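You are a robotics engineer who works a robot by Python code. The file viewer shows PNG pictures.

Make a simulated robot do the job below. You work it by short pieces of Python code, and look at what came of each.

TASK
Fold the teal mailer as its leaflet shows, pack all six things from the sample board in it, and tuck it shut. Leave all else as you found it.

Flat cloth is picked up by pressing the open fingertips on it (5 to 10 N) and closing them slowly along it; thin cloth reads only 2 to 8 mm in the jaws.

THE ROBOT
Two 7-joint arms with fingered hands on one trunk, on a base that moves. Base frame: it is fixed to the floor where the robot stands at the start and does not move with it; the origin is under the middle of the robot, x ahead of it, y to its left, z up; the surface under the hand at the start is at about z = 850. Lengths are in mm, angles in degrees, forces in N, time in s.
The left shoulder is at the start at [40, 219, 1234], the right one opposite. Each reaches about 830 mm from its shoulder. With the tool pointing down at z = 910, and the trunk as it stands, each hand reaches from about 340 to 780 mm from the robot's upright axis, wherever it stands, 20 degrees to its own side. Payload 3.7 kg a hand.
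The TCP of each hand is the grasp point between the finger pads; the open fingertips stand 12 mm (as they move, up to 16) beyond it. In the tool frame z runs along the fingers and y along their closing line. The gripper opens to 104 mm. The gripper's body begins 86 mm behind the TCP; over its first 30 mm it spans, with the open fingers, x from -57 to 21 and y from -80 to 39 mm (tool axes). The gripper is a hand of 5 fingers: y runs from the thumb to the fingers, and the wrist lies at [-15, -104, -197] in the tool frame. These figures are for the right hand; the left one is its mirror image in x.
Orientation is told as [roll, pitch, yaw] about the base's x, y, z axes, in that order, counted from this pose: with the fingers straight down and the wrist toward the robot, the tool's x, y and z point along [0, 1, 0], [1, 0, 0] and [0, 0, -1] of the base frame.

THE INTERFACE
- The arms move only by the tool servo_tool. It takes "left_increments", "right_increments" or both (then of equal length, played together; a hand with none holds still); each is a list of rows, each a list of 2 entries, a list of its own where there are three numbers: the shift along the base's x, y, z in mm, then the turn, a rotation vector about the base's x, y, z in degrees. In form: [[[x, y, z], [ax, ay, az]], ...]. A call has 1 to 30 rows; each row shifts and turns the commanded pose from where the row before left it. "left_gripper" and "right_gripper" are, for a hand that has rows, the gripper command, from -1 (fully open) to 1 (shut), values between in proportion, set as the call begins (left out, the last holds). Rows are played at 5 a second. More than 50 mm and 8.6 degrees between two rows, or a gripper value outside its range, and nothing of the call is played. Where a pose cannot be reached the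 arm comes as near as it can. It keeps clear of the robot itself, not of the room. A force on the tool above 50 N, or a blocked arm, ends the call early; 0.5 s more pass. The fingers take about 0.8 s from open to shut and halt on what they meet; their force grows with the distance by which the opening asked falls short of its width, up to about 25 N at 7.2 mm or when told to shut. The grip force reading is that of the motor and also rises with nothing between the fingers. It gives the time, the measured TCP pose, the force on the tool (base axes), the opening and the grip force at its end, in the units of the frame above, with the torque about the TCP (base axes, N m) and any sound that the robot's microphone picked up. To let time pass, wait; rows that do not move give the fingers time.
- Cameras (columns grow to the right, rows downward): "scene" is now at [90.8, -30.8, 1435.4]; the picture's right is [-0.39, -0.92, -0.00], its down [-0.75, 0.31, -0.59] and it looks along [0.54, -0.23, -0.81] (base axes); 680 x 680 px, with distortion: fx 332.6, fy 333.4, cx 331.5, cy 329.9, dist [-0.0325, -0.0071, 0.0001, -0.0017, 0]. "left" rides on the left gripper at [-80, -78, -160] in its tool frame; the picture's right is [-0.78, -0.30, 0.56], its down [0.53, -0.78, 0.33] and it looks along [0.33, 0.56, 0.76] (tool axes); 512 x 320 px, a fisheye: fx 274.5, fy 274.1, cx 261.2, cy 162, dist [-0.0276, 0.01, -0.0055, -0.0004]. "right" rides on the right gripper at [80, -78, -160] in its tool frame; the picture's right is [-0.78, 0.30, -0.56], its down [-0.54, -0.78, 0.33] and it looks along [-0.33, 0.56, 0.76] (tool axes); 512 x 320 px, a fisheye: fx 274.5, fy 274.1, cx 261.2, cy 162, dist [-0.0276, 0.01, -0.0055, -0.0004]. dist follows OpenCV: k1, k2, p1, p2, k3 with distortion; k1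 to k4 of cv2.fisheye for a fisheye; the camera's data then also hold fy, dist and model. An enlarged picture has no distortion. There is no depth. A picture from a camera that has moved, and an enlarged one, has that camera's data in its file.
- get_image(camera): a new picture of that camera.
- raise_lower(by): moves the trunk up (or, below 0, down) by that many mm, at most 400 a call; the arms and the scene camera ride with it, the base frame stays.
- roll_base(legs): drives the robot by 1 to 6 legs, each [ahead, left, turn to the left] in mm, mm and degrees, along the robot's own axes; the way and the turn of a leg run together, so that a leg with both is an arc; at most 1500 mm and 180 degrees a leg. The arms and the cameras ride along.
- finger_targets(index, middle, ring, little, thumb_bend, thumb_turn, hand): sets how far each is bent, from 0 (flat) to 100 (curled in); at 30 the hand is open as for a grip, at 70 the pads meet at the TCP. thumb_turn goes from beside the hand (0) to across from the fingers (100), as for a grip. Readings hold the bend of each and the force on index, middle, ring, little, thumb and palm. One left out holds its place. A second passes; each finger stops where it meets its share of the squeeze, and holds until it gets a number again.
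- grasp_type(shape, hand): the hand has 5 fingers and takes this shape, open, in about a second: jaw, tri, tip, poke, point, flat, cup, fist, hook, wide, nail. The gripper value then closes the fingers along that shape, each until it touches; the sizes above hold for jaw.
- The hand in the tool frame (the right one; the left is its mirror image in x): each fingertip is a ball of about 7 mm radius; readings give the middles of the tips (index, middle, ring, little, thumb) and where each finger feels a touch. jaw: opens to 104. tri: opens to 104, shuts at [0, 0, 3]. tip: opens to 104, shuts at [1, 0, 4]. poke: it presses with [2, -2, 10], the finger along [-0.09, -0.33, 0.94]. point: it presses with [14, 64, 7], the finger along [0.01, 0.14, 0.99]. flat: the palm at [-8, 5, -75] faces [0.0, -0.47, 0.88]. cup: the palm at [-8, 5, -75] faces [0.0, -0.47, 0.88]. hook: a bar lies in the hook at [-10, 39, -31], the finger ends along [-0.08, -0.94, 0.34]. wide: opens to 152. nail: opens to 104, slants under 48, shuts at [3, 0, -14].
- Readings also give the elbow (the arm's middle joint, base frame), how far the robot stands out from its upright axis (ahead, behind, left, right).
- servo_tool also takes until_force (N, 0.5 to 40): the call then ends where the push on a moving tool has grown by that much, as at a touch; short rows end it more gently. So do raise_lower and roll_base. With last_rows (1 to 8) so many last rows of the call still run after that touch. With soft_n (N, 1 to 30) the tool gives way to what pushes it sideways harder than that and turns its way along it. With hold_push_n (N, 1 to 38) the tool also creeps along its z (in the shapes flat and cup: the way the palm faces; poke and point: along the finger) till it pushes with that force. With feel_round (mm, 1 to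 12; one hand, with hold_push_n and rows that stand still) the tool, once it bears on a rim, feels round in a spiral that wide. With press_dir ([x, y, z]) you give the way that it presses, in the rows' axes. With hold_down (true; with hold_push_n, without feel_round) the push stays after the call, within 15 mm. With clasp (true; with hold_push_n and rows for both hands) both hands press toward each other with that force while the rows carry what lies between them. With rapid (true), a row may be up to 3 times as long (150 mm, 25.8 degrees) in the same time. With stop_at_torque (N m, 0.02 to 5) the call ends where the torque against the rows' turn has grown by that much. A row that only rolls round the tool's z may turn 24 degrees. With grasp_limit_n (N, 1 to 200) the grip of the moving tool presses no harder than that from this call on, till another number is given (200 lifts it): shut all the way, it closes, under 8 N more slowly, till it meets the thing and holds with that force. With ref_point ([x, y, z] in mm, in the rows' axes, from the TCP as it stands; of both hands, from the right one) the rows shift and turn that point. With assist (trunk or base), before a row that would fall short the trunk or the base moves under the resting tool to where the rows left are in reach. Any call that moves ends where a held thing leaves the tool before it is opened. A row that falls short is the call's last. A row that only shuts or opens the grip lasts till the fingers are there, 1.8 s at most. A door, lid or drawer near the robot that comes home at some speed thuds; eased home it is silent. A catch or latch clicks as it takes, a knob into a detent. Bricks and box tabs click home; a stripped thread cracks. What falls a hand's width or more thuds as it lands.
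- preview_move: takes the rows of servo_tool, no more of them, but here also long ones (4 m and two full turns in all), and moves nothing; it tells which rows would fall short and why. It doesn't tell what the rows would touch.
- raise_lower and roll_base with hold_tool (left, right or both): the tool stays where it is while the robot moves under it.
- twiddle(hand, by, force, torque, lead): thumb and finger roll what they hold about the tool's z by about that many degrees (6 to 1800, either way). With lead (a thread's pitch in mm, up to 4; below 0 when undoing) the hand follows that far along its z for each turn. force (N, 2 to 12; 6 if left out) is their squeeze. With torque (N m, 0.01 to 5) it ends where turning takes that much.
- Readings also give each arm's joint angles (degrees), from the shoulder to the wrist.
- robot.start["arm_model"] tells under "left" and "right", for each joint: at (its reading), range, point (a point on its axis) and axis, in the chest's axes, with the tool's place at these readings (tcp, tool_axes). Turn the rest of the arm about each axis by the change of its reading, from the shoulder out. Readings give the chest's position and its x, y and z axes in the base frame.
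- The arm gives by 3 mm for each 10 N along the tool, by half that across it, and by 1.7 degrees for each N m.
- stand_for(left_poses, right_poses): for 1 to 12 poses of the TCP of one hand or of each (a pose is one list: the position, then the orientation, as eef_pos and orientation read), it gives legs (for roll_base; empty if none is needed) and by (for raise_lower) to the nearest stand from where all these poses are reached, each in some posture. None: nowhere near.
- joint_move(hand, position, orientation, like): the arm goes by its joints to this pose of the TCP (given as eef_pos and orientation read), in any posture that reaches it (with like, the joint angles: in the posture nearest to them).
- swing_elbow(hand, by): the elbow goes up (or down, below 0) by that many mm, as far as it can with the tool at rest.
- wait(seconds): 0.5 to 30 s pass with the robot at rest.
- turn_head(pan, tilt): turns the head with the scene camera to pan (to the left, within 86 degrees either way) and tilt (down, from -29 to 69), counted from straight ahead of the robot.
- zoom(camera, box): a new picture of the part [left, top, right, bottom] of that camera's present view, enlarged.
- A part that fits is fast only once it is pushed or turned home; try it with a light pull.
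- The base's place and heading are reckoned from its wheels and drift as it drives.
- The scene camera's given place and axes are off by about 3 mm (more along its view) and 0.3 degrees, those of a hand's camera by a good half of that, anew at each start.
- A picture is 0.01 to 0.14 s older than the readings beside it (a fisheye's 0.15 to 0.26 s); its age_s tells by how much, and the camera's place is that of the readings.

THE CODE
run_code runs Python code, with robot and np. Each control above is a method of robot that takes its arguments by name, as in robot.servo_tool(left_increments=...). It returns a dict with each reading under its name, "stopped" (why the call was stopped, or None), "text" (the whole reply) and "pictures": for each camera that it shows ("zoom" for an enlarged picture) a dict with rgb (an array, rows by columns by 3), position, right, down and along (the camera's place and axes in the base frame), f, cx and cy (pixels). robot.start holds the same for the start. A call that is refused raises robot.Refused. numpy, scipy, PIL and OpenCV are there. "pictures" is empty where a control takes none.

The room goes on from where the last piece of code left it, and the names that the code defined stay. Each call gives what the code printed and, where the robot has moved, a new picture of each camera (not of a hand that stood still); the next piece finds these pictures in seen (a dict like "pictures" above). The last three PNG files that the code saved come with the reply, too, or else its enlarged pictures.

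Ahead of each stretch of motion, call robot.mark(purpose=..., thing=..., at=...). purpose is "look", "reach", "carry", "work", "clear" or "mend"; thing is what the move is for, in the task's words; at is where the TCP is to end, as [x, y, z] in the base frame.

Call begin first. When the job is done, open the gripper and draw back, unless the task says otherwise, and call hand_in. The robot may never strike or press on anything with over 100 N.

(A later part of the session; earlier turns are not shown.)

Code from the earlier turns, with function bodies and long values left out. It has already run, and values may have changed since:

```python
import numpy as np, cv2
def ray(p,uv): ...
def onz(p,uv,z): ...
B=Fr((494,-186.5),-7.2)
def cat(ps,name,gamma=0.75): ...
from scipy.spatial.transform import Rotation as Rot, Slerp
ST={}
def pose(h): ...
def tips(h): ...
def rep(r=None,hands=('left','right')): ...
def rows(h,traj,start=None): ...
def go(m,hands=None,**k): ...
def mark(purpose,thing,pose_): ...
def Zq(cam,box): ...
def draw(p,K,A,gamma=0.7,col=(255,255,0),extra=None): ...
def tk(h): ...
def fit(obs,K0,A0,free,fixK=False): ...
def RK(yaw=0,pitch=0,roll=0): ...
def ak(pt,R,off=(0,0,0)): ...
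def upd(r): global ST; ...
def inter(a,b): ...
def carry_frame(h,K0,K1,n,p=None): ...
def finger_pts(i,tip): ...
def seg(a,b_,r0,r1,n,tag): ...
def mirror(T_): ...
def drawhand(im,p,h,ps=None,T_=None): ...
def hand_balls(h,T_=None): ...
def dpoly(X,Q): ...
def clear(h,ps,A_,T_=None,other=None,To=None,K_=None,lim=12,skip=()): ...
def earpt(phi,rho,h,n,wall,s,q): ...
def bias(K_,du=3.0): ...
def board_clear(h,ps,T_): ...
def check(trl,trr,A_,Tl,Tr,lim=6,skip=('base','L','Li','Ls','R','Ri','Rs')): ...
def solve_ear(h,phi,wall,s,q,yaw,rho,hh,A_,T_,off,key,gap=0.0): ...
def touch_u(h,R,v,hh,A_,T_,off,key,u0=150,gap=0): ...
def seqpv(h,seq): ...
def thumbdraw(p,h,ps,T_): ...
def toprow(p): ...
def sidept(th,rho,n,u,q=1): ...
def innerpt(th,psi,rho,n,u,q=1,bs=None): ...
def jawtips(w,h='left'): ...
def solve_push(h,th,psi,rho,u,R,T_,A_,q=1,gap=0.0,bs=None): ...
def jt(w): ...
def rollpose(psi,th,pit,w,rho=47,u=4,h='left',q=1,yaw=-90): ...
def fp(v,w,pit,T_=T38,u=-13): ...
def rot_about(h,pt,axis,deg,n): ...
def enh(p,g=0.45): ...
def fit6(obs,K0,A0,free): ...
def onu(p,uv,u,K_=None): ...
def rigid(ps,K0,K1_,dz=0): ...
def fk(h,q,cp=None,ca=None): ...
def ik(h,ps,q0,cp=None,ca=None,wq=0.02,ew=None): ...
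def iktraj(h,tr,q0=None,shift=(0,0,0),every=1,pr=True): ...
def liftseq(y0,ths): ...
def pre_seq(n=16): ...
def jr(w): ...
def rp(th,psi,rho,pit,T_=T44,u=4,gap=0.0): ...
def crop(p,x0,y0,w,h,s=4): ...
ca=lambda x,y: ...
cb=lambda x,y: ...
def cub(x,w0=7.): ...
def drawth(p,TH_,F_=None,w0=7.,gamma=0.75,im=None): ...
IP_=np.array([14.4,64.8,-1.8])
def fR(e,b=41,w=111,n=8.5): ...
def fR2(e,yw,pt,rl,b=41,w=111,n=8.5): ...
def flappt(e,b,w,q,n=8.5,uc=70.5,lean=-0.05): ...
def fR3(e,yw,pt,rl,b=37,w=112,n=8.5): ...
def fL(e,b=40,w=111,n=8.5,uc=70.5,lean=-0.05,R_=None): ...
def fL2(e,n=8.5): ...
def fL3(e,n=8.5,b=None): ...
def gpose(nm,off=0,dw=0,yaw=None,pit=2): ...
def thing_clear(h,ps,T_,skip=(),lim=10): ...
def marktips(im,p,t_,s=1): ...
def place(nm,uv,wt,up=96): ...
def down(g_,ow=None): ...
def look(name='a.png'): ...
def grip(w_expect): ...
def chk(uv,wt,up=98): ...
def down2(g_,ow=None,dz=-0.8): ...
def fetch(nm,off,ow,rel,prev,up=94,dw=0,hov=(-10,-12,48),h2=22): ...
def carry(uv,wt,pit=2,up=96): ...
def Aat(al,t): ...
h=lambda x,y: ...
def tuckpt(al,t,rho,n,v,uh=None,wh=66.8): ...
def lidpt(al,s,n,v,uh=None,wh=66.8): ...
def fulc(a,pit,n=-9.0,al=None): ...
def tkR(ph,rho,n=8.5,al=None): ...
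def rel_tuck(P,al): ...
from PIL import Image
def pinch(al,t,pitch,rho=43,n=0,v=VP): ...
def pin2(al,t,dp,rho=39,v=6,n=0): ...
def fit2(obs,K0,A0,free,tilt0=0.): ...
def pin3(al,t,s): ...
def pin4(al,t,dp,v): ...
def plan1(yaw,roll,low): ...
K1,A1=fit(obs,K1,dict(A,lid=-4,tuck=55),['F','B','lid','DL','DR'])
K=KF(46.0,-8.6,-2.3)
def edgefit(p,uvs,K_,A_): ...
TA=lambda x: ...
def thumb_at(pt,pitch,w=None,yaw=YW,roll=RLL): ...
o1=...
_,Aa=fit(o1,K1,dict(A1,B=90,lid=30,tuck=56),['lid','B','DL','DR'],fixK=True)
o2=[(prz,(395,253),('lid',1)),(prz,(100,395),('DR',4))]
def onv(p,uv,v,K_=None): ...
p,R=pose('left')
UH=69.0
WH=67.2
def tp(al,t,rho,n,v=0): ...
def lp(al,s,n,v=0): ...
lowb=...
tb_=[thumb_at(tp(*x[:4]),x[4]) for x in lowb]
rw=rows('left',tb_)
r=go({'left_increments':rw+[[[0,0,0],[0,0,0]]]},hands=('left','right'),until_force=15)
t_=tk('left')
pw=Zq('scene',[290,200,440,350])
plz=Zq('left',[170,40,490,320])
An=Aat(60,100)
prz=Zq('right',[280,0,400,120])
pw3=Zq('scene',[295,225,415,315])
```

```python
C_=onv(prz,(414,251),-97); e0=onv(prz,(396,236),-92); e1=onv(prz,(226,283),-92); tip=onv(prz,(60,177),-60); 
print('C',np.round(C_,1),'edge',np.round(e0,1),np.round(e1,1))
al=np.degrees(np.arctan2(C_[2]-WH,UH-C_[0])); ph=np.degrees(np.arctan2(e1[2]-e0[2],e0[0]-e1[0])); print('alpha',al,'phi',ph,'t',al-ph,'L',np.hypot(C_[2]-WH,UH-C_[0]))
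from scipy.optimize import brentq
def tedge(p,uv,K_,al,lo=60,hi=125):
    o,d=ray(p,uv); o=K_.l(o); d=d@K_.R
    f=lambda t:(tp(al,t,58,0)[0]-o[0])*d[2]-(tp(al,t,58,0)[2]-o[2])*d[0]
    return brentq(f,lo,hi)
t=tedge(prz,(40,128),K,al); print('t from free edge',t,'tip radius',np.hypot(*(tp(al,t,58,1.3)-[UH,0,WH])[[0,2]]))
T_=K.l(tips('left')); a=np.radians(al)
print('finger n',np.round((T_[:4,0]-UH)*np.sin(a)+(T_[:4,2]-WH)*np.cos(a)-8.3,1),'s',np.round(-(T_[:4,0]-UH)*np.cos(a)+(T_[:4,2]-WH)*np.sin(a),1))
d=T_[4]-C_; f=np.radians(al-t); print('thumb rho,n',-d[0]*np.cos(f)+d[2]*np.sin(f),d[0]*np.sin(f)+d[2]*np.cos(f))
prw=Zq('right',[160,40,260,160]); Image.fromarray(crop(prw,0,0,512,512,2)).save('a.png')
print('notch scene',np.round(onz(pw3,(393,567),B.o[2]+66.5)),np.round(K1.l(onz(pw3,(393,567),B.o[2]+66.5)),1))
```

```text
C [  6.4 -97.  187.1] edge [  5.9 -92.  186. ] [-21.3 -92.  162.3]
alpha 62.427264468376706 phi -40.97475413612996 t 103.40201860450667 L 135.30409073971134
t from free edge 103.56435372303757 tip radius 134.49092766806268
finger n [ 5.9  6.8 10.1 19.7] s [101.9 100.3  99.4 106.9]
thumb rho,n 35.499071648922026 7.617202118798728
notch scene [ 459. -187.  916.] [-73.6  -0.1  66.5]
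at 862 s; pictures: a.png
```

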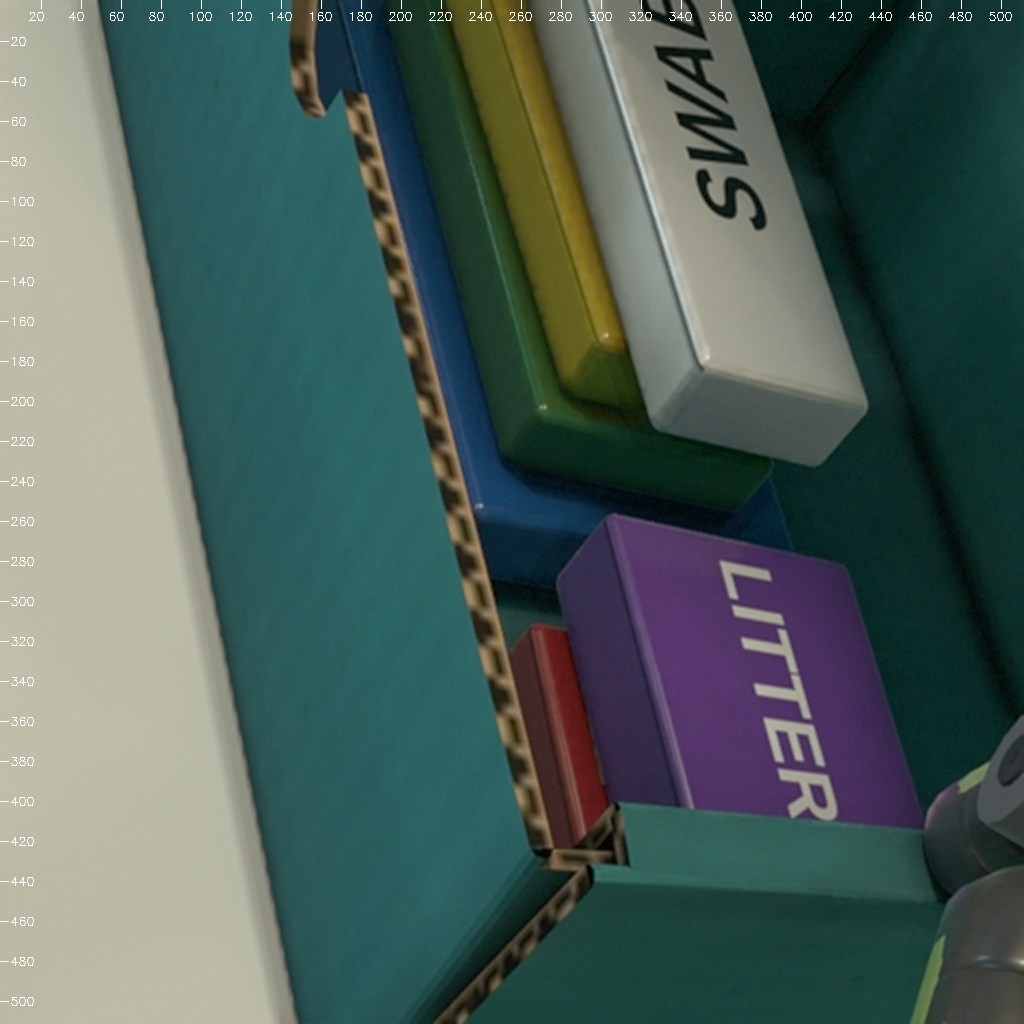

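```python
r=robot.servo_tool(left_increments=[[[0,0,0],[0,0,0]]],grasp_limit_n=6); upd(r)
r=robot.finger_targets(index=58,middle=59,ring=62,hand='left'); rep(r); t_=tk('left'); tk('right'); print(ST['left_touch'],np.round(t_,1),ST['left_bend'])
prz=Zq('right',[280,0,400,120]); Image.fromarray(crop(prz,0,0,512,512,2)).save('a.png')
pw3=Zq('scene',[295,225,415,315]); Image.fromarray(crop(pw3,0,0,680,680,1.5)).save('b.png')
```

```text
t 863.9 stopped: None {}
  >> ['stops so far: 1']
left tcp [ 51.2  -9.4 169.9] rpy [ -7.7   4.  -10.4] F [-1.9  0.8  4.2] w 40.7 ff [0.0, 0.0, 0.0, 0.0, 4.9, 0.1] elbow [-180.  300.  363.] q [ 85. -16. -82.  36.  56. -67.  60.]
right tcp [  -8.7 -168.4   64.1] rpy [ 0.1 -7.9 51.7] F [ 0.2 -1.9 13. ] w 0.0 ff [12.9, 0.0, 0.0, 0.0, 0.1, 0.0] elbow [-349. -221.  339.] q [ 79.  46. -99.  50. -37.  56.  98.]
left K index [ 28.  -10.5 165.1] thumb [-25.1   3.3 169.3] F [-1.9  0.7  4.2]
right K index [ -22.8 -103.5   72.3] thumb [ -46.9 -130.1   94.8] F [ 0.3 -1.9 13. ]
[None, None, None, None, [1.1, -27.2, 7.1]] [[ 28.  -10.5 165.1]
 [ 28.2   7.1 162.6]
 [ 32.   23.2 164. ]
 [ 44.6  39.  174.9]
 [-25.1   3.3 169.3]] [57.0, 59.0, 58.0, 52.0, 53.0, 100.0]
at 864 s; pictures: scene, right, left, a.png, b.png
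```

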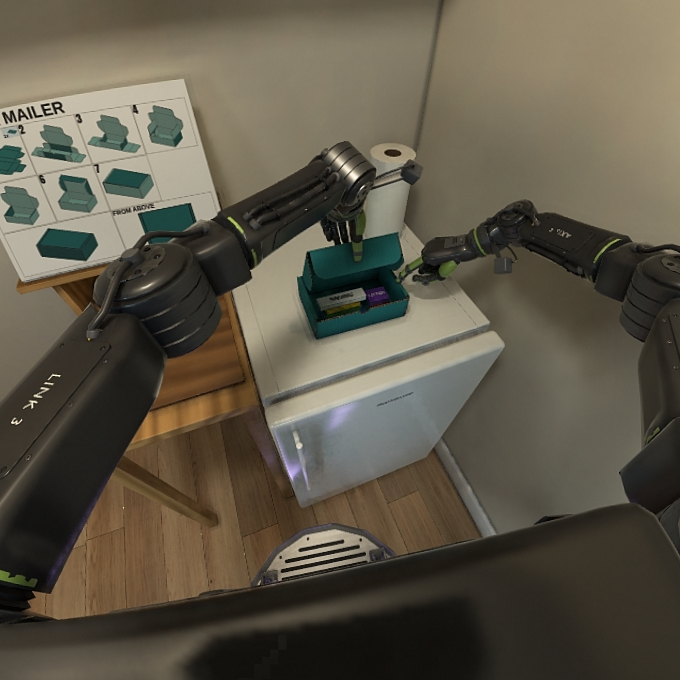

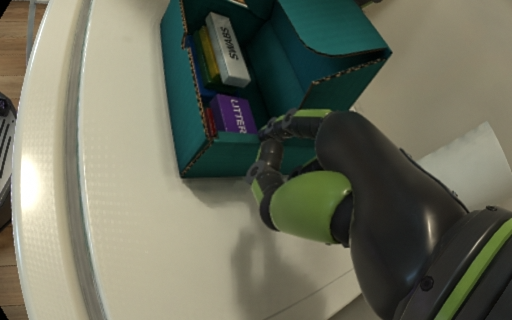

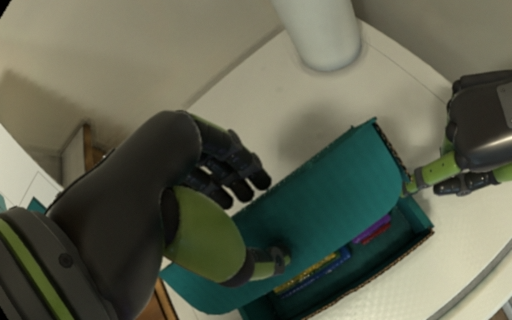

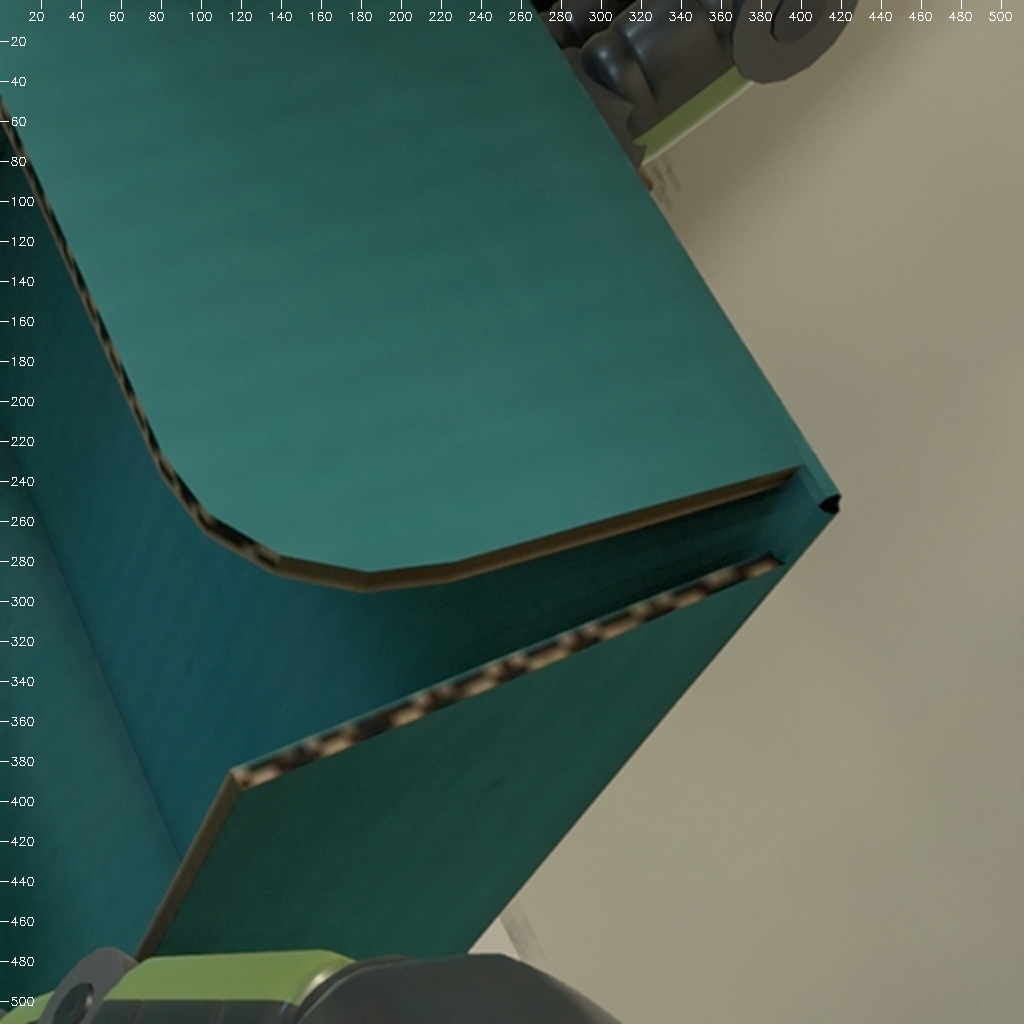

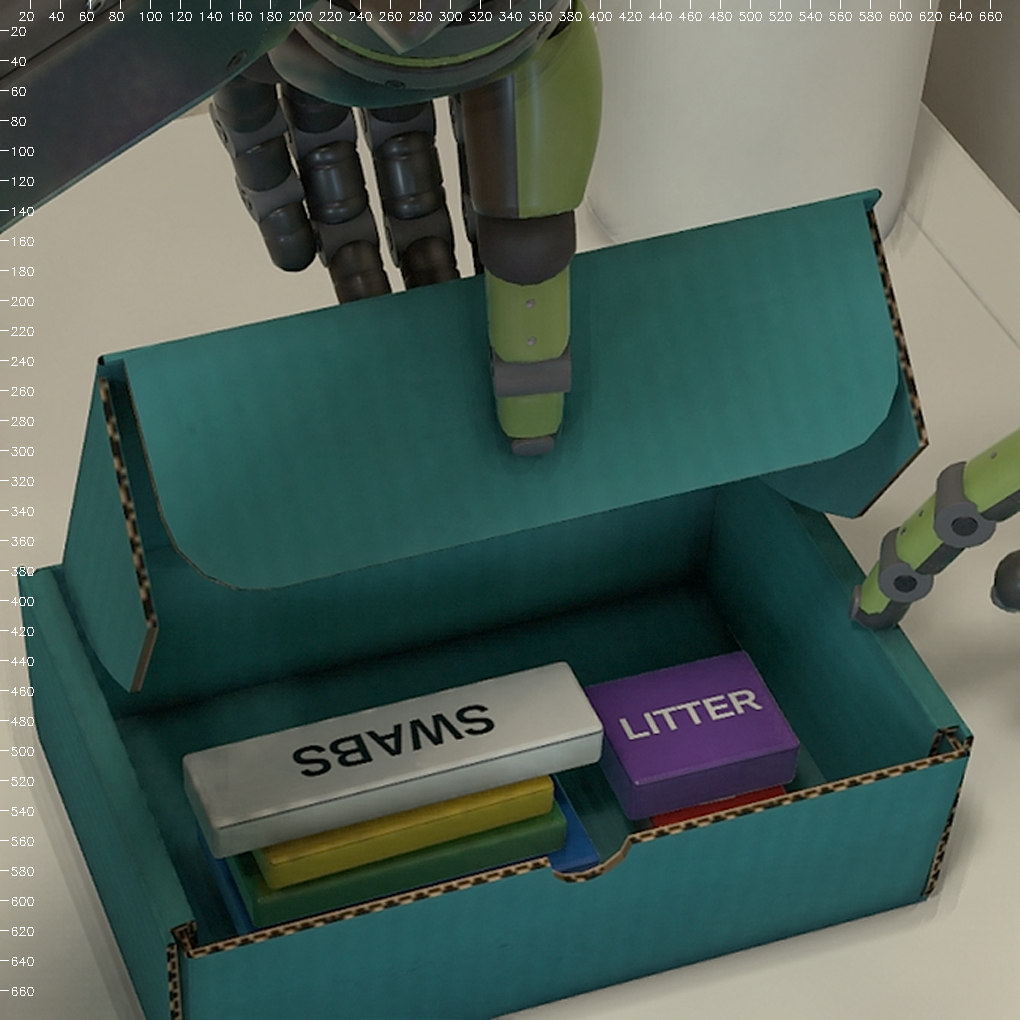

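```python
r=robot.finger_targets(index=61,middle=62,ring=64.5,hand='left'); rep(r); t_=tk('left'); tk('right'); print(ST['left_touch'],np.round(t_,1),ST['left_bend'])
prz=Zq('right',[280,0,400,120]); Image.fromarray(crop(prz,0,0,512,512,2)).save('a.png')
```

```text
t 865.2 stopped: None {}
  >> ['stops so far: 1']
left tcp [ 51.3 -11.2 169.5] rpy [ -7.7   3.8 -10.4] F [-0.6 -0.6  4.8] w 36.4 ff [0.1, 1.7, 0.1, 0.0, 4.2, 0.0] elbow [-180.  300.  363.] q [ 85. -16. -82.  36.  56. -67.  60.]
right tcp [  -8.9 -168.4   64.1] rpy [ 0.2 -7.7 51.6] F [-0.5 -1.7 14.1] w 0.0 ff [13.1, 0.1, 0.0, 0.0, 0.0, 0.0] elbow [-353. -221.  335.] q [ 79.  47. -99.  50. -37.  56.  98.]
left K index [ 23.1 -12.2 165.7] thumb [-26.    1.8 168.5] F [-0.6 -0.6  4.8]
right K index [ -22.8 -103.6   72.2] thumb [ -47.  -130.1   94.7] F [-0.4 -1.7 14.1]
[None, [8.9, 14.2, 9.8], None, None, [1.5, -27.1, 6.9]] [[ 23.1 -12.2 165.7]
 [ 22.9   6.  163. ]
 [ 25.4  22.4 163. ]
 [ 44.8  37.2 174.6]
 [-26.    1.8 168.5]] [61.0, 62.0, 63.0, 52.0, 53.0, 100.0]
at 865 s; pictures: scene, left, a.png
```

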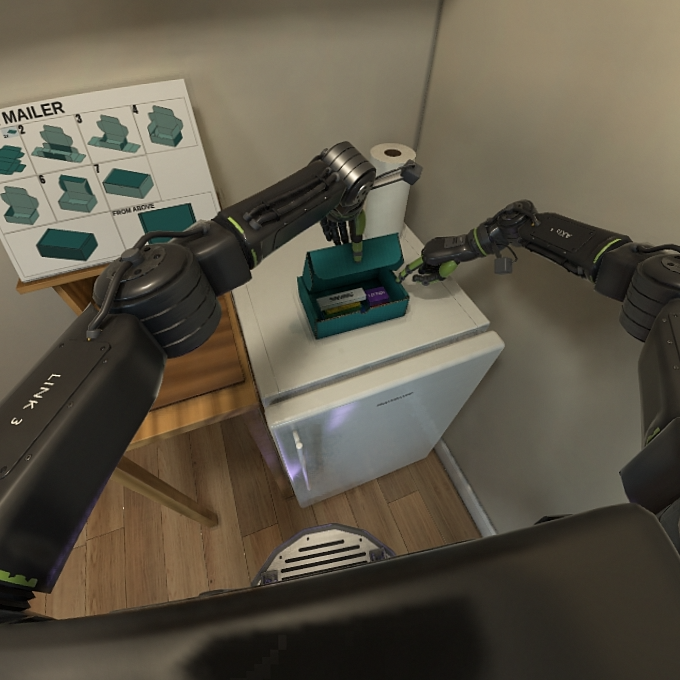

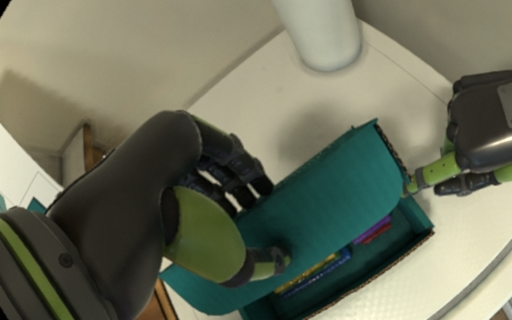

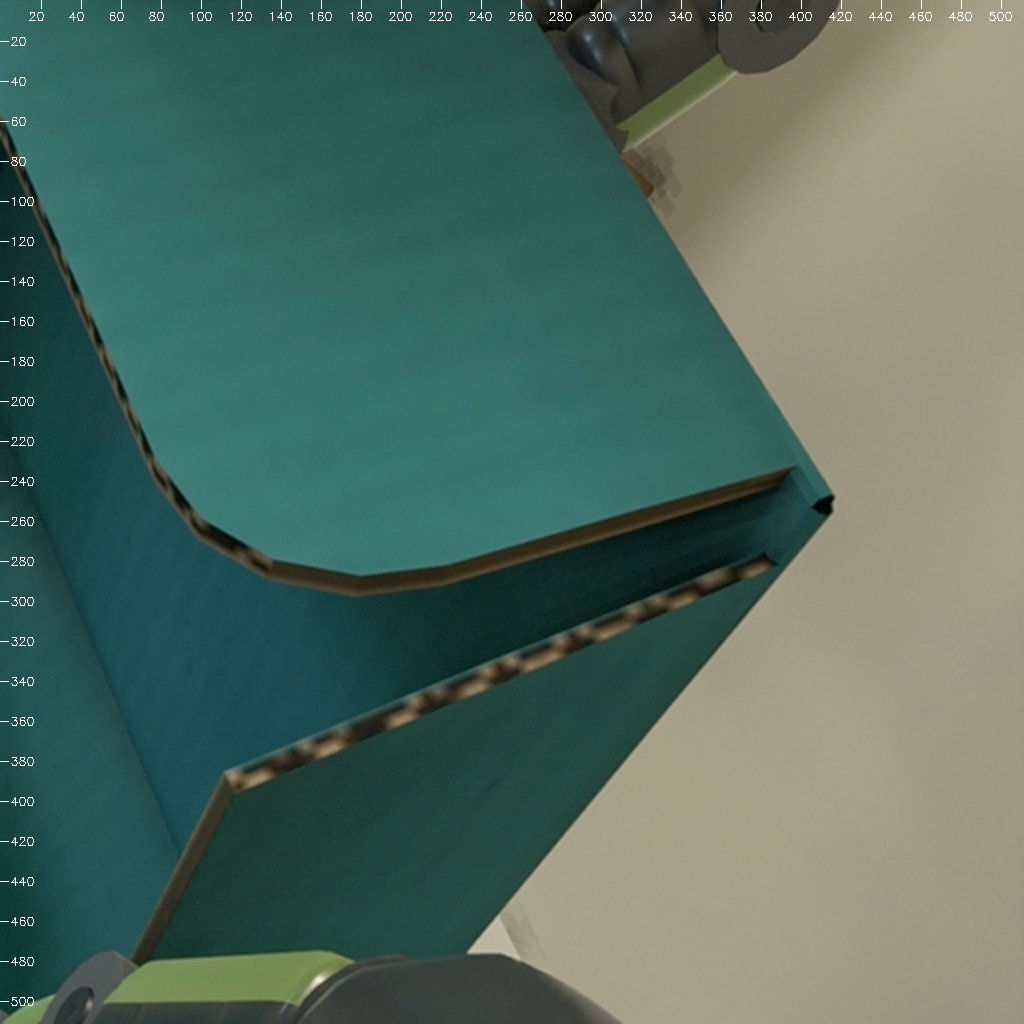

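```python
FT=np.array(ST['left_fingertips']); print(np.round(FT,1))
J=finger_pts(1,FT[1]*[-1,1,1]); print(np.round(J,1)); d=J[3]-J[2]; print('distal from z',np.degrees(np.arctan2(-d[1],d[2])))
p,R=pose('left'); C_=onv(prz,(411,252),-97); e0=onv(prz,(393,237),-92); e1=onv(prz,(222,287),-92)
al=np.degrees(np.arctan2(C_[2]-WH,UH-C_[0])); ph=np.degrees(np.arctan2(e1[2]-e0[2],e0[0]-e1[0])); print('alpha',al,'t',al-ph,tedge(prz,(40,145),K,al))
a=np.radians(al); nl=K.R@np.array([np.sin(a),0,np.cos(a)]); print('into lid, tool axes',np.round(-nl@R,2))
T_=K.l(tips('left')); print('finger n',np.round((T_[:4,0]-UH)*np.sin(a)+(T_[:4,2]-WH)*np.cos(a)-8.3,1),'s',np.round(-(T_[:4,0]-UH)*np.cos(a)+(T_[:4,2]-WH)*np.sin(a),1))
```

```text
[[ -6.9  19.1   3.5]
 [ 11.3  16.5   3.9]
 [ 27.8  16.7   1.7]
 [ 43.3  33.  -13.2]
 [  0.1 -31.5   3.1]]
[[-10.   29.  -77. ]
 [-10.7  36.1 -33.6]
 [-11.   28.2  -9.8]
 [-11.3  16.5   3.9]]
distal from z 40.374665606654446
alpha 62.16934068333459 t 104.49165225029606 106.18532696112608
into lid, tool axes [-0.05 -0.84  0.54]
finger n [-2.9 -4.4 -2.1 20.4] s [108.5 106.3 105.1 106.3]
at 865 s; pictures: none, as the robot has not moved
```

```python
r=robot.finger_targets(index=65,middle=65,ring=67.5,hand='left'); rep(r); t_=tk('left'); tk('right'); print(ST['left_touch'],np.round(ST['left_fingertips'],1),ST['left_bend'])
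prz=Zq('right',[280,0,400,120]); Image.fromarray(crop(prz,0,0,512,512,2)).save('a.png')
```

```text
t 866.2 stopped: None {}
  >> ['stops so far: 1']
left tcp [ 52.3  -8.7 168.8] rpy [ -7.6   3.8 -10.4] F [0.3 0.  3.4] w 35.7 ff [0.9, 1.3, 0.9, 0.0, 4.1, 0.0] elbow [-181.  302.  364.] q [ 85. -16. -82.  37.  56. -67.  60.]
right tcp [  -7.1 -169.4   64.3] rpy [ 0.1 -7.8 51.8] F [ 0.8 -1.  13.4] w 95.9 ff [13.1, 0.0, 0.0, 0.0, 0.0, 0.0] elbow [-353. -221.  335.] q [ 79.  47. -99.  50. -37.  56.  98.]
left K index [ 21.5  -9.9 164.4] thumb [-26.8   4.5 167.8] F [0.3 0.  3.4]
right K index [ -21.8 -105.8   72.3] thumb [ -45.4 -131.    94.9] F [ 0.9 -1.  13.4]
[[-6.5, 11.7, 8.6], [9.9, 11.7, 10.3], [26.7, 7.0, 3.0], None, [1.3, -28.8, 6.6]] [[ -7.3  16.7   4.3]
 [ 11.9  16.1   4.5]
 [ 26.6  11.4   0.6]
 [ 43.3  33.  -13.2]
 [  0.1 -33.3   3.2]] [62.0, 62.0, 67.0, 52.0, 52.0, 100.0]
at 866 s; pictures: scene, right, a.png
```

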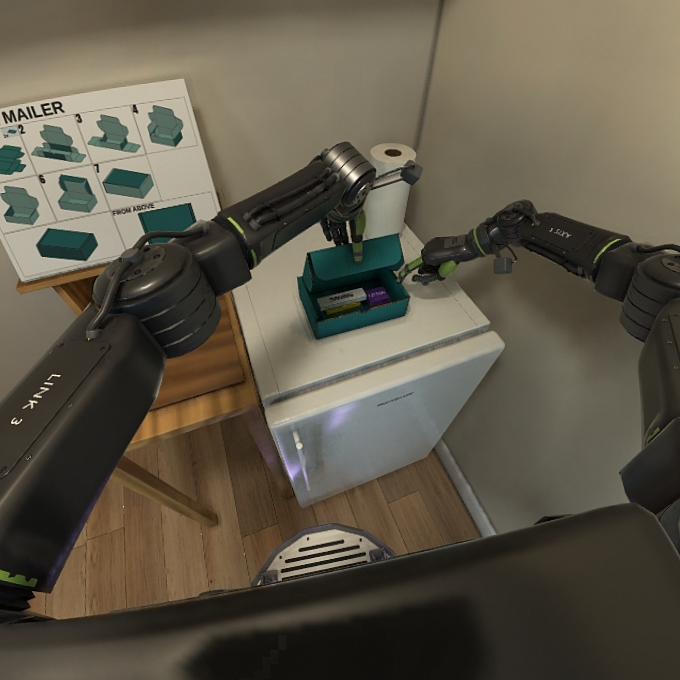

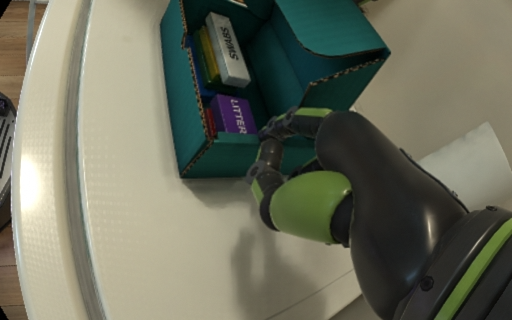

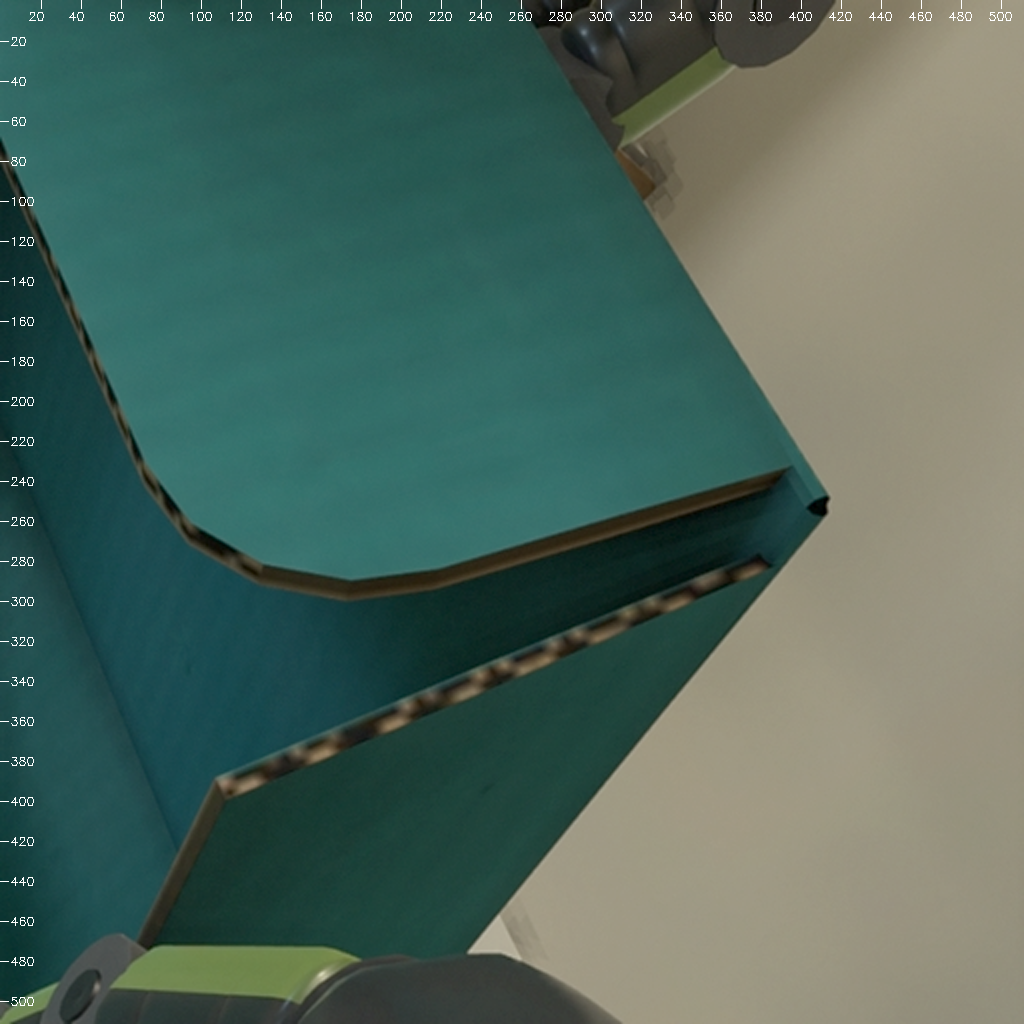

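```python
UHL=67.8
def about_hinge(ps,da,uh=None):
    "the pose swung shut by da about the lid's hinge"
    Hw=K.w([uh or UHL,0,WH]); Q=Rot.from_rotvec(-K.R[:,1]*da,degrees=True).as_matrix()
    return (Hw+Q@(ps[0]-Hw),Q@ps[1])
V0=pose('left'); AL0=62.0; FT=np.array(ST['left_fingertips'])
das=[0,0,1,3.2,6.2,9.6,13.2,16.8,20.2,23.4,26,28,29]
tl=[about_hinge(V0,d) for d in das]
print(np.round(K.l(tl[-1][0]+tl[-1][1]@FT[4]),1),np.round(tp(33,105,35.5,8.3),1))
pr0,Rr=pose('right')
dr=[(0,0,9),(1,-3,22),(5,-13,33),(11,-24,40),(17,-32,44),(21,-36,45)]; dr+= [dr[-1]]*(len(das)-len(dr))
trr=[(pr0+K.R@np.array(d,float),Rr) for d in dr]
bad=0
for d,a_,b_ in zip(das,tl,trr):
    An=Aat(AL0-d,105); c=clear('left',a_,An,FT,other=b_,lim=5,skip=('lid','tuck')); c2=clear('right',b_,An,other=False,lim=4,skip=('R','Ri','Rs','BR','FR'))
    if c or c2: print(d,c,c2); bad=1
m={'left_increments':rows('left',tl),'right_increments':rows('right',trr)}
r=robot.preview_move(**m); print(r['text'][:200])
assert r['text'].startswith('every row') and not bad
mark('work','lid of the teal mailer, tuck into the front',about_hinge(V0,44))
r=go(m); t_=tk('left'); tk('right'); print(ST['left_touch'],np.round(ST['left_fingertips'],1),ST['left_bend'])
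pw=Zq('scene',[290,220,440,370]); prz=Zq('right',[130,0,330,200]); plz=Zq('left',[170,40,490,320])
An=Aat(33,105)
cat([draw(pw,K1,An,1),marktips(draw(prz,K,An,1),prz,tips('left')),plz],'a.png')
```

```text
[-63.8   4.5 109.3] [-62.5   0.  109.1]
3.2 {} {'WALL': ('wrist', 23)}
6.2 {} {'WALL': ('wrist', 15)}
9.6 {} {'WALL': ('wrist', 11)}
13.2 {} {'WALL': ('wrist', 11)}
16.8 {} {'WALL': ('wrist', 11)}
20.2 {} {'WALL': ('wrist', 11)}
23.4 {} {'WALL': ('wrist', 11)}
26 {} {'WALL': ('wrist', 11)}
28 {} {'WALL': ('wrist', 11)}
29 {} {'WALL': ('wrist', 11)}
every row is in reach
left fingertips at the last pose, as now bent (base frame): [[517.0, -209.0, 978.0], [523.0, -191.0, 976.0], [523.0, -175.0, 978.0], [541.0, -164.0, 997.0], [476.0, -188.0, 958.0
Traceback (most recent call last):
  File "code322", line 19, in <module>
    assert r['text'].startswith('every row') and not bad
           ^^^^^^^^^^^^^^^^^^^^^^^^^^^^^^^^^^^^^^^^^^^^^
AssertionError
at 866 s; pictures: scene
```

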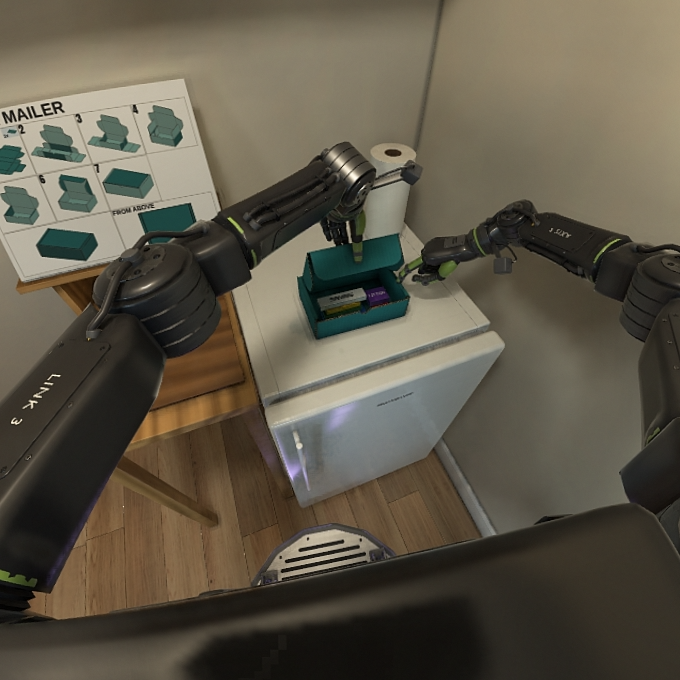

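```python
tipR=K.l(pr0+Rr@np.array(IP_)); Rend=RK(52,-1); slr=Slerp([0,1],Rot.from_matrix([Rr,Rend]))
dr=[((0,0,9),0),((0,-3,21),.15),((1,-11,32),.45),((3,-19,40),.75),((5,-24,44),.93),((6,-26,45),1)]; dr+=[dr[-1]]*(len(das)-len(dr))
trr=[ak(tipR+np.array(d,float),slr(s).as_matrix(),IP_) for d,s in dr]
bad=0
for d,a_,b_ in zip(das,tl,trr):
    An=Aat(AL0-d,105); c=clear('left',a_,An,FT,other=b_,lim=5,skip=('lid','tuck')); c2=clear('right',b_,An,other=False,lim=4,skip=('R','Ri','Rs','BR','FR'))
    if c or c2: print(d,c,c2); bad=1
m={'left_increments':rows('left',tl),'right_increments':rows('right',trr)}
r=robot.preview_move(**m); print(r['text'][:20])
assert r['text'].startswith('every row') and not bad
mark('work','lid of the teal mailer, tuck into the front',about_hinge(V0,44))
r=go(m); t_=tk('left'); tk('right'); print(ST['left_touch'],np.round(ST['left_fingertips'],1),ST['left_bend'])
pw=Zq('scene',[290,220,440,370]); prz=Zq('right',[130,0,330,200]); plz=Zq('left',[170,40,490,320])
An=Aat(33,105)
cat([draw(pw,K1,An,1),marktips(draw(prz,K,An,1),prz,tips('left')),plz],'a.png')
```

```text
every row is in reac
t 869.9 stopped: None {}
  >> ["left joints allow a turn about the tool's z of: [70.0, -30.0]", "right joints allow a turn about the tool's z of: [40.0, -20.0]", 'stops so far: 1']
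left tcp [ 10.1  -9.4 125. ] rpy [ -3.7 -24.6 -11.2] F [-1.1 -0.2  2.4] w 35.8 ff [0.8, 1.3, 0.9, 0.1, 3.5, 0.0] elbow [-169.  349.  303.] q [ 75.  -8. -95.  71.  14. -76.  94.]
right tcp [  -9.3 -196.6  108. ] rpy [-0.2  2.7 49.8] F [ 0.3 -0.6  0.2] w 95.9 ff [0.0, 0.0, 0.0, 0.1, 0.0, 0.0] elbow [-341. -219.  378.] q [  89.   45. -106.   50.  -47.   61.  110.]
left K index [-20.5 -12.3 128.5] thumb [-64.5   2.1 108.2] F [-1.1 -0.3  2.4]
right K index [ -19.3 -132.4  105.1] thumb [ -42.4 -154.2  133.2] F [ 0.3 -0.6  0.2]
[[-7.7, 11.6, 8.0], [10.7, 13.9, 9.7], [26.6, 7.3, 3.9], None, [1.2, -28.8, 8.1]] [[ -7.3  16.7   4.3]
 [ 11.9  16.1   4.5]
 [ 26.6  11.4   0.6]
 [ 43.3  33.  -13.2]
 [  0.1 -33.3   3.2]] [62.0, 62.0, 67.0, 52.0, 52.0, 100.0]
at 870 s; pictures: scene, right, left, a.png
```

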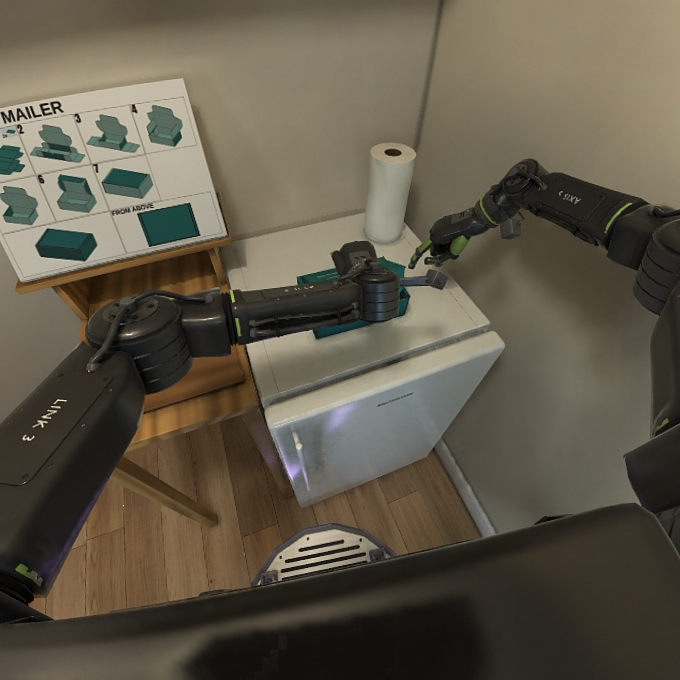

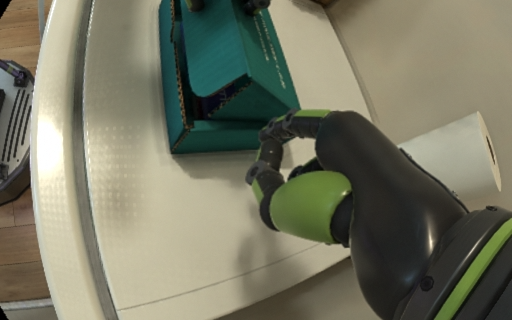

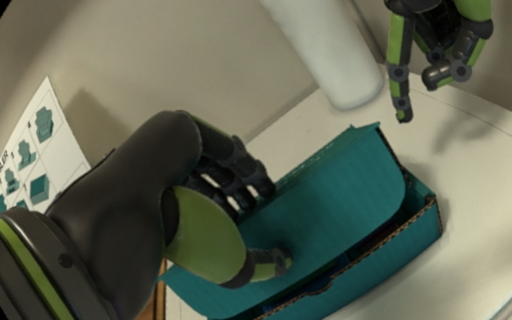

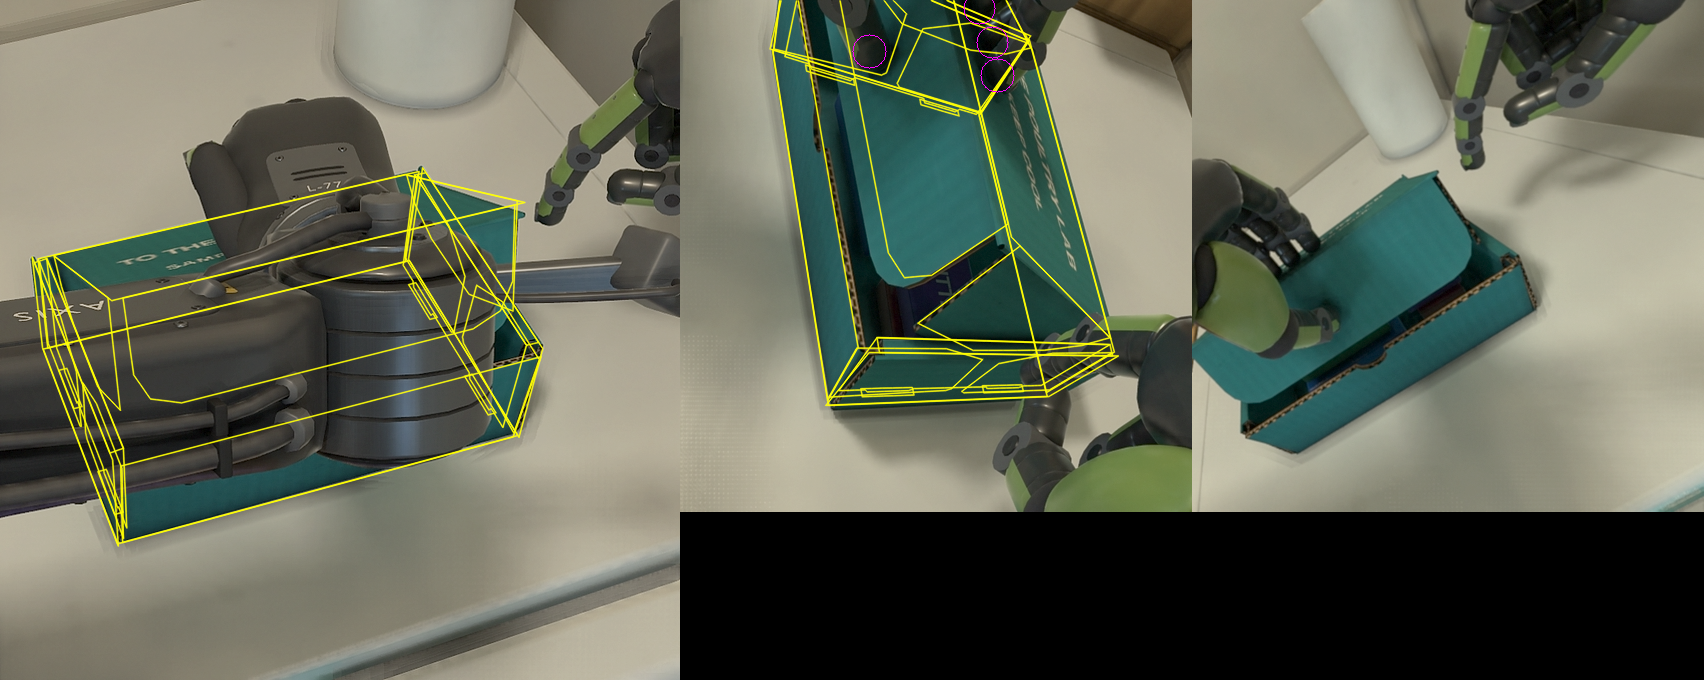

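```python
prz=Zq('right',[165,55,270,160]); Image.fromarray(crop(prz,0,0,512,512,2)).save('a.png')
plz=Zq('left',[330,110,450,250]); Image.fromarray(crop(plz,0,0,512,512,2)).save('b.png')
plz2=Zq('left',[160,220,300,320]); Image.fromarray(crop(plz2,0,0,512,512,2)).save('c.png')
```

```text
at 870 s; pictures: a.png, b.png, c.png
```

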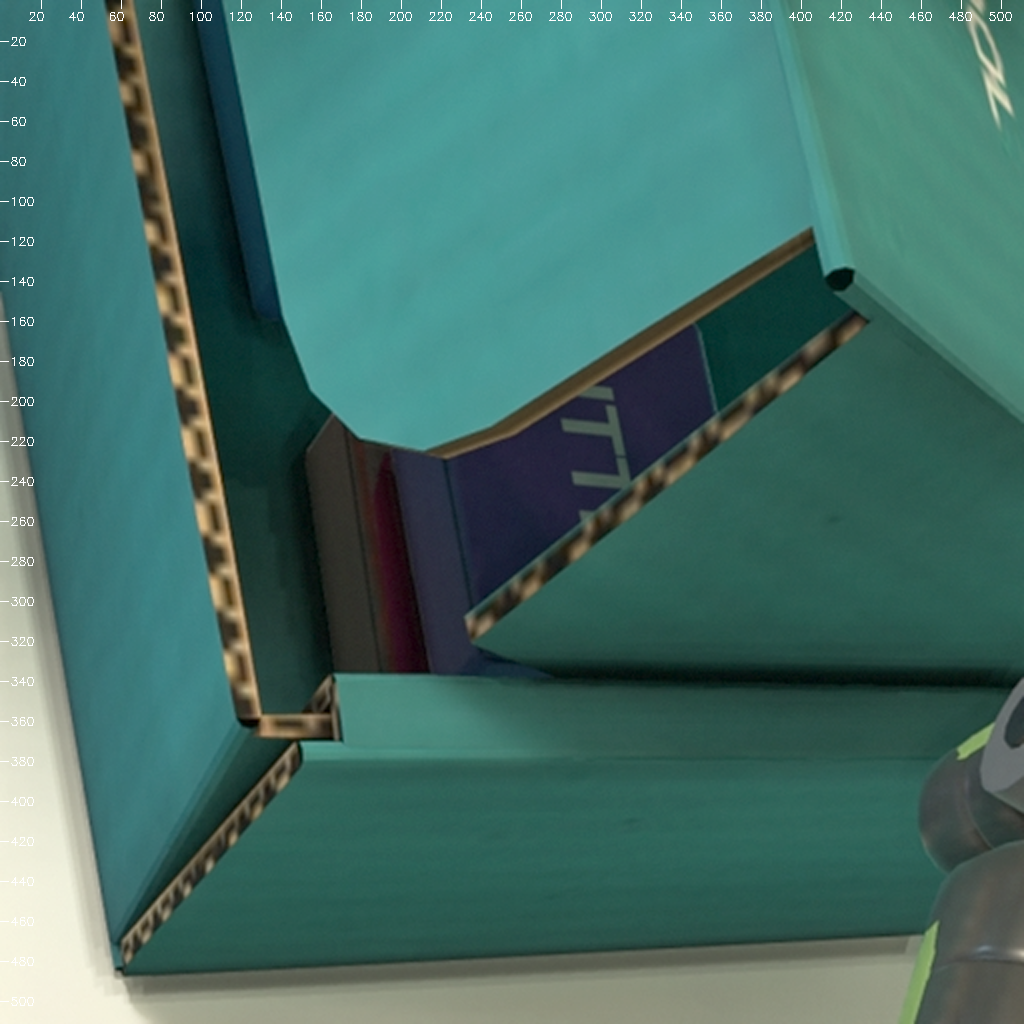

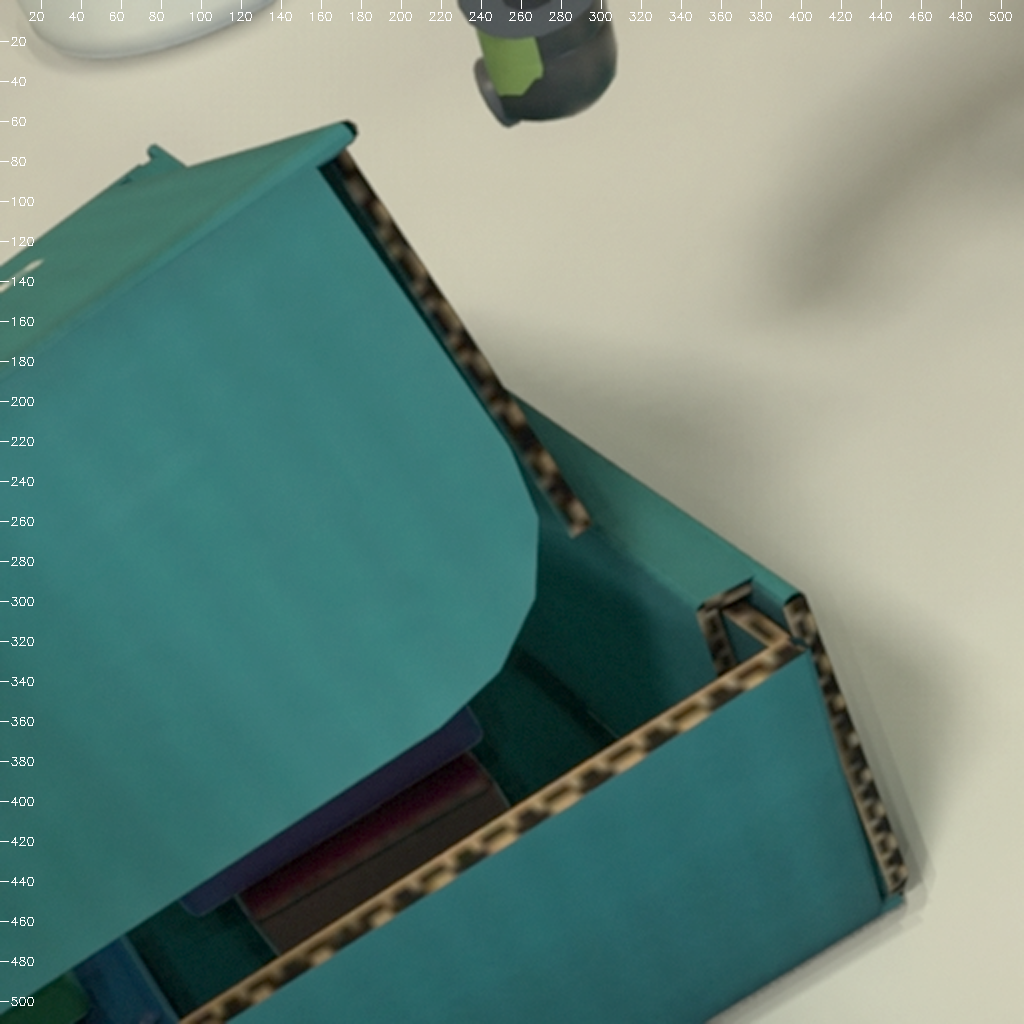

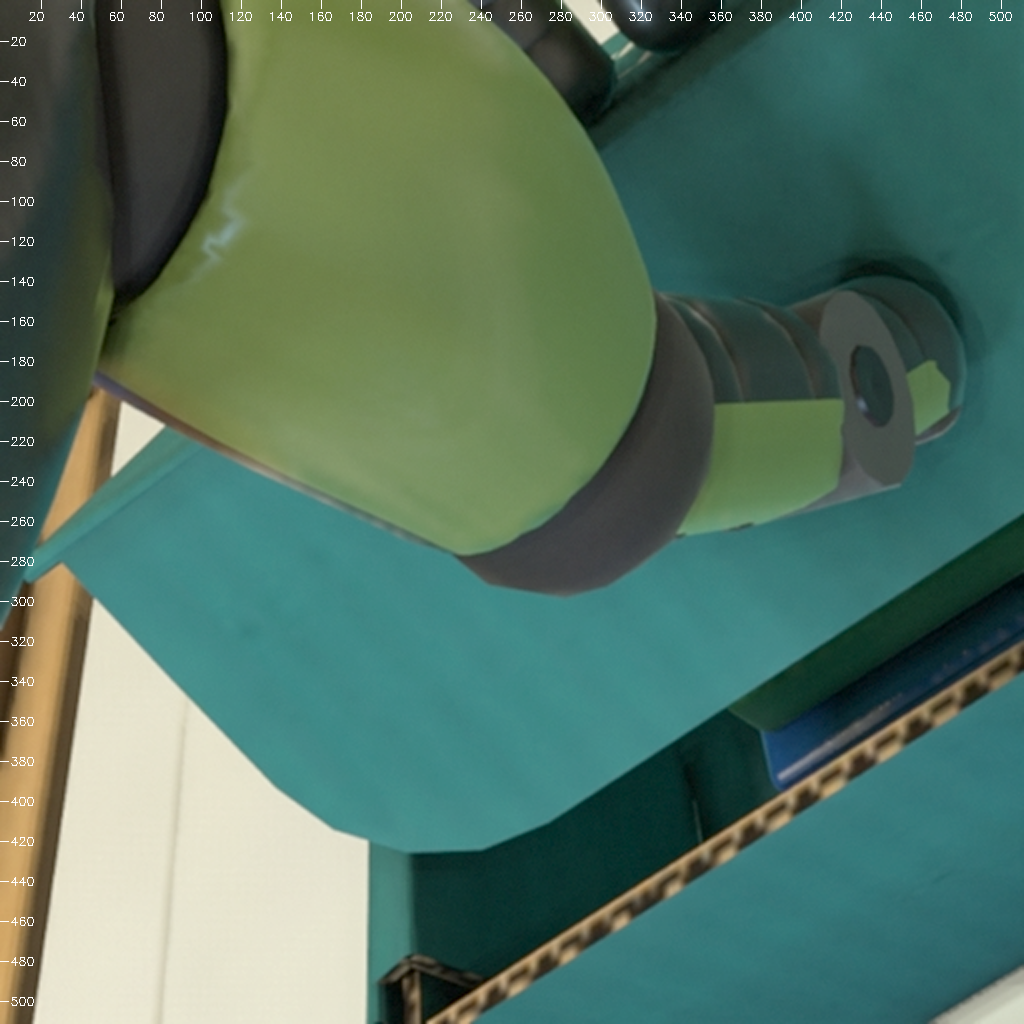

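```python
C_=onv(prz,(419,139),-97); e0=onv(prz,(405,117),-92); e1=onv(prz,(252,214),-92)
al=np.degrees(np.arctan2(C_[2]-WH,UH-C_[0])); ph=np.degrees(np.arctan2(e1[2]-e0[2],e0[0]-e1[0]))
print('C',np.round(C_,1),'L',np.hypot(C_[2]-WH,UH-C_[0]),'alpha',al,'t',al-ph)
tip=C_+58*np.array([-np.cos(np.radians(ph)),0,np.sin(np.radians(ph))]); print('tip',np.round(tip,1),'radius',np.hypot(UH-tip[0],tip[2]-WH)+1.3)
print('wall corner',np.round(onv(prz,(128,357),-105),1),'wall inner',[np.round(K.l(onz(prz,uv,B.o[2]+66.5)),1) for uv in [(68,10),(98,180),(127,350)]])
print('tuck edge',np.round(K.l(onz(prz,(126,80),B.o[2]+tip[2])),1))
```

```text
C [-44.2 -97.  134.8] L 131.87532122699966 alpha 30.82548301364652 t 100.92402063218938
tip [-64.  -97.   80.2] radius 134.92675030263266
wall corner [ -70.5 -105.    65.5] wall inner [array([-70.7, -29.4,  66.5]), array([-70.7, -67.9,  66.5]), array([ -70.9, -104. ,   66.5])]
tuck edge [-67.2 -54.1  80.2]
at 870 s; pictures: none, as the robot has not moved
```

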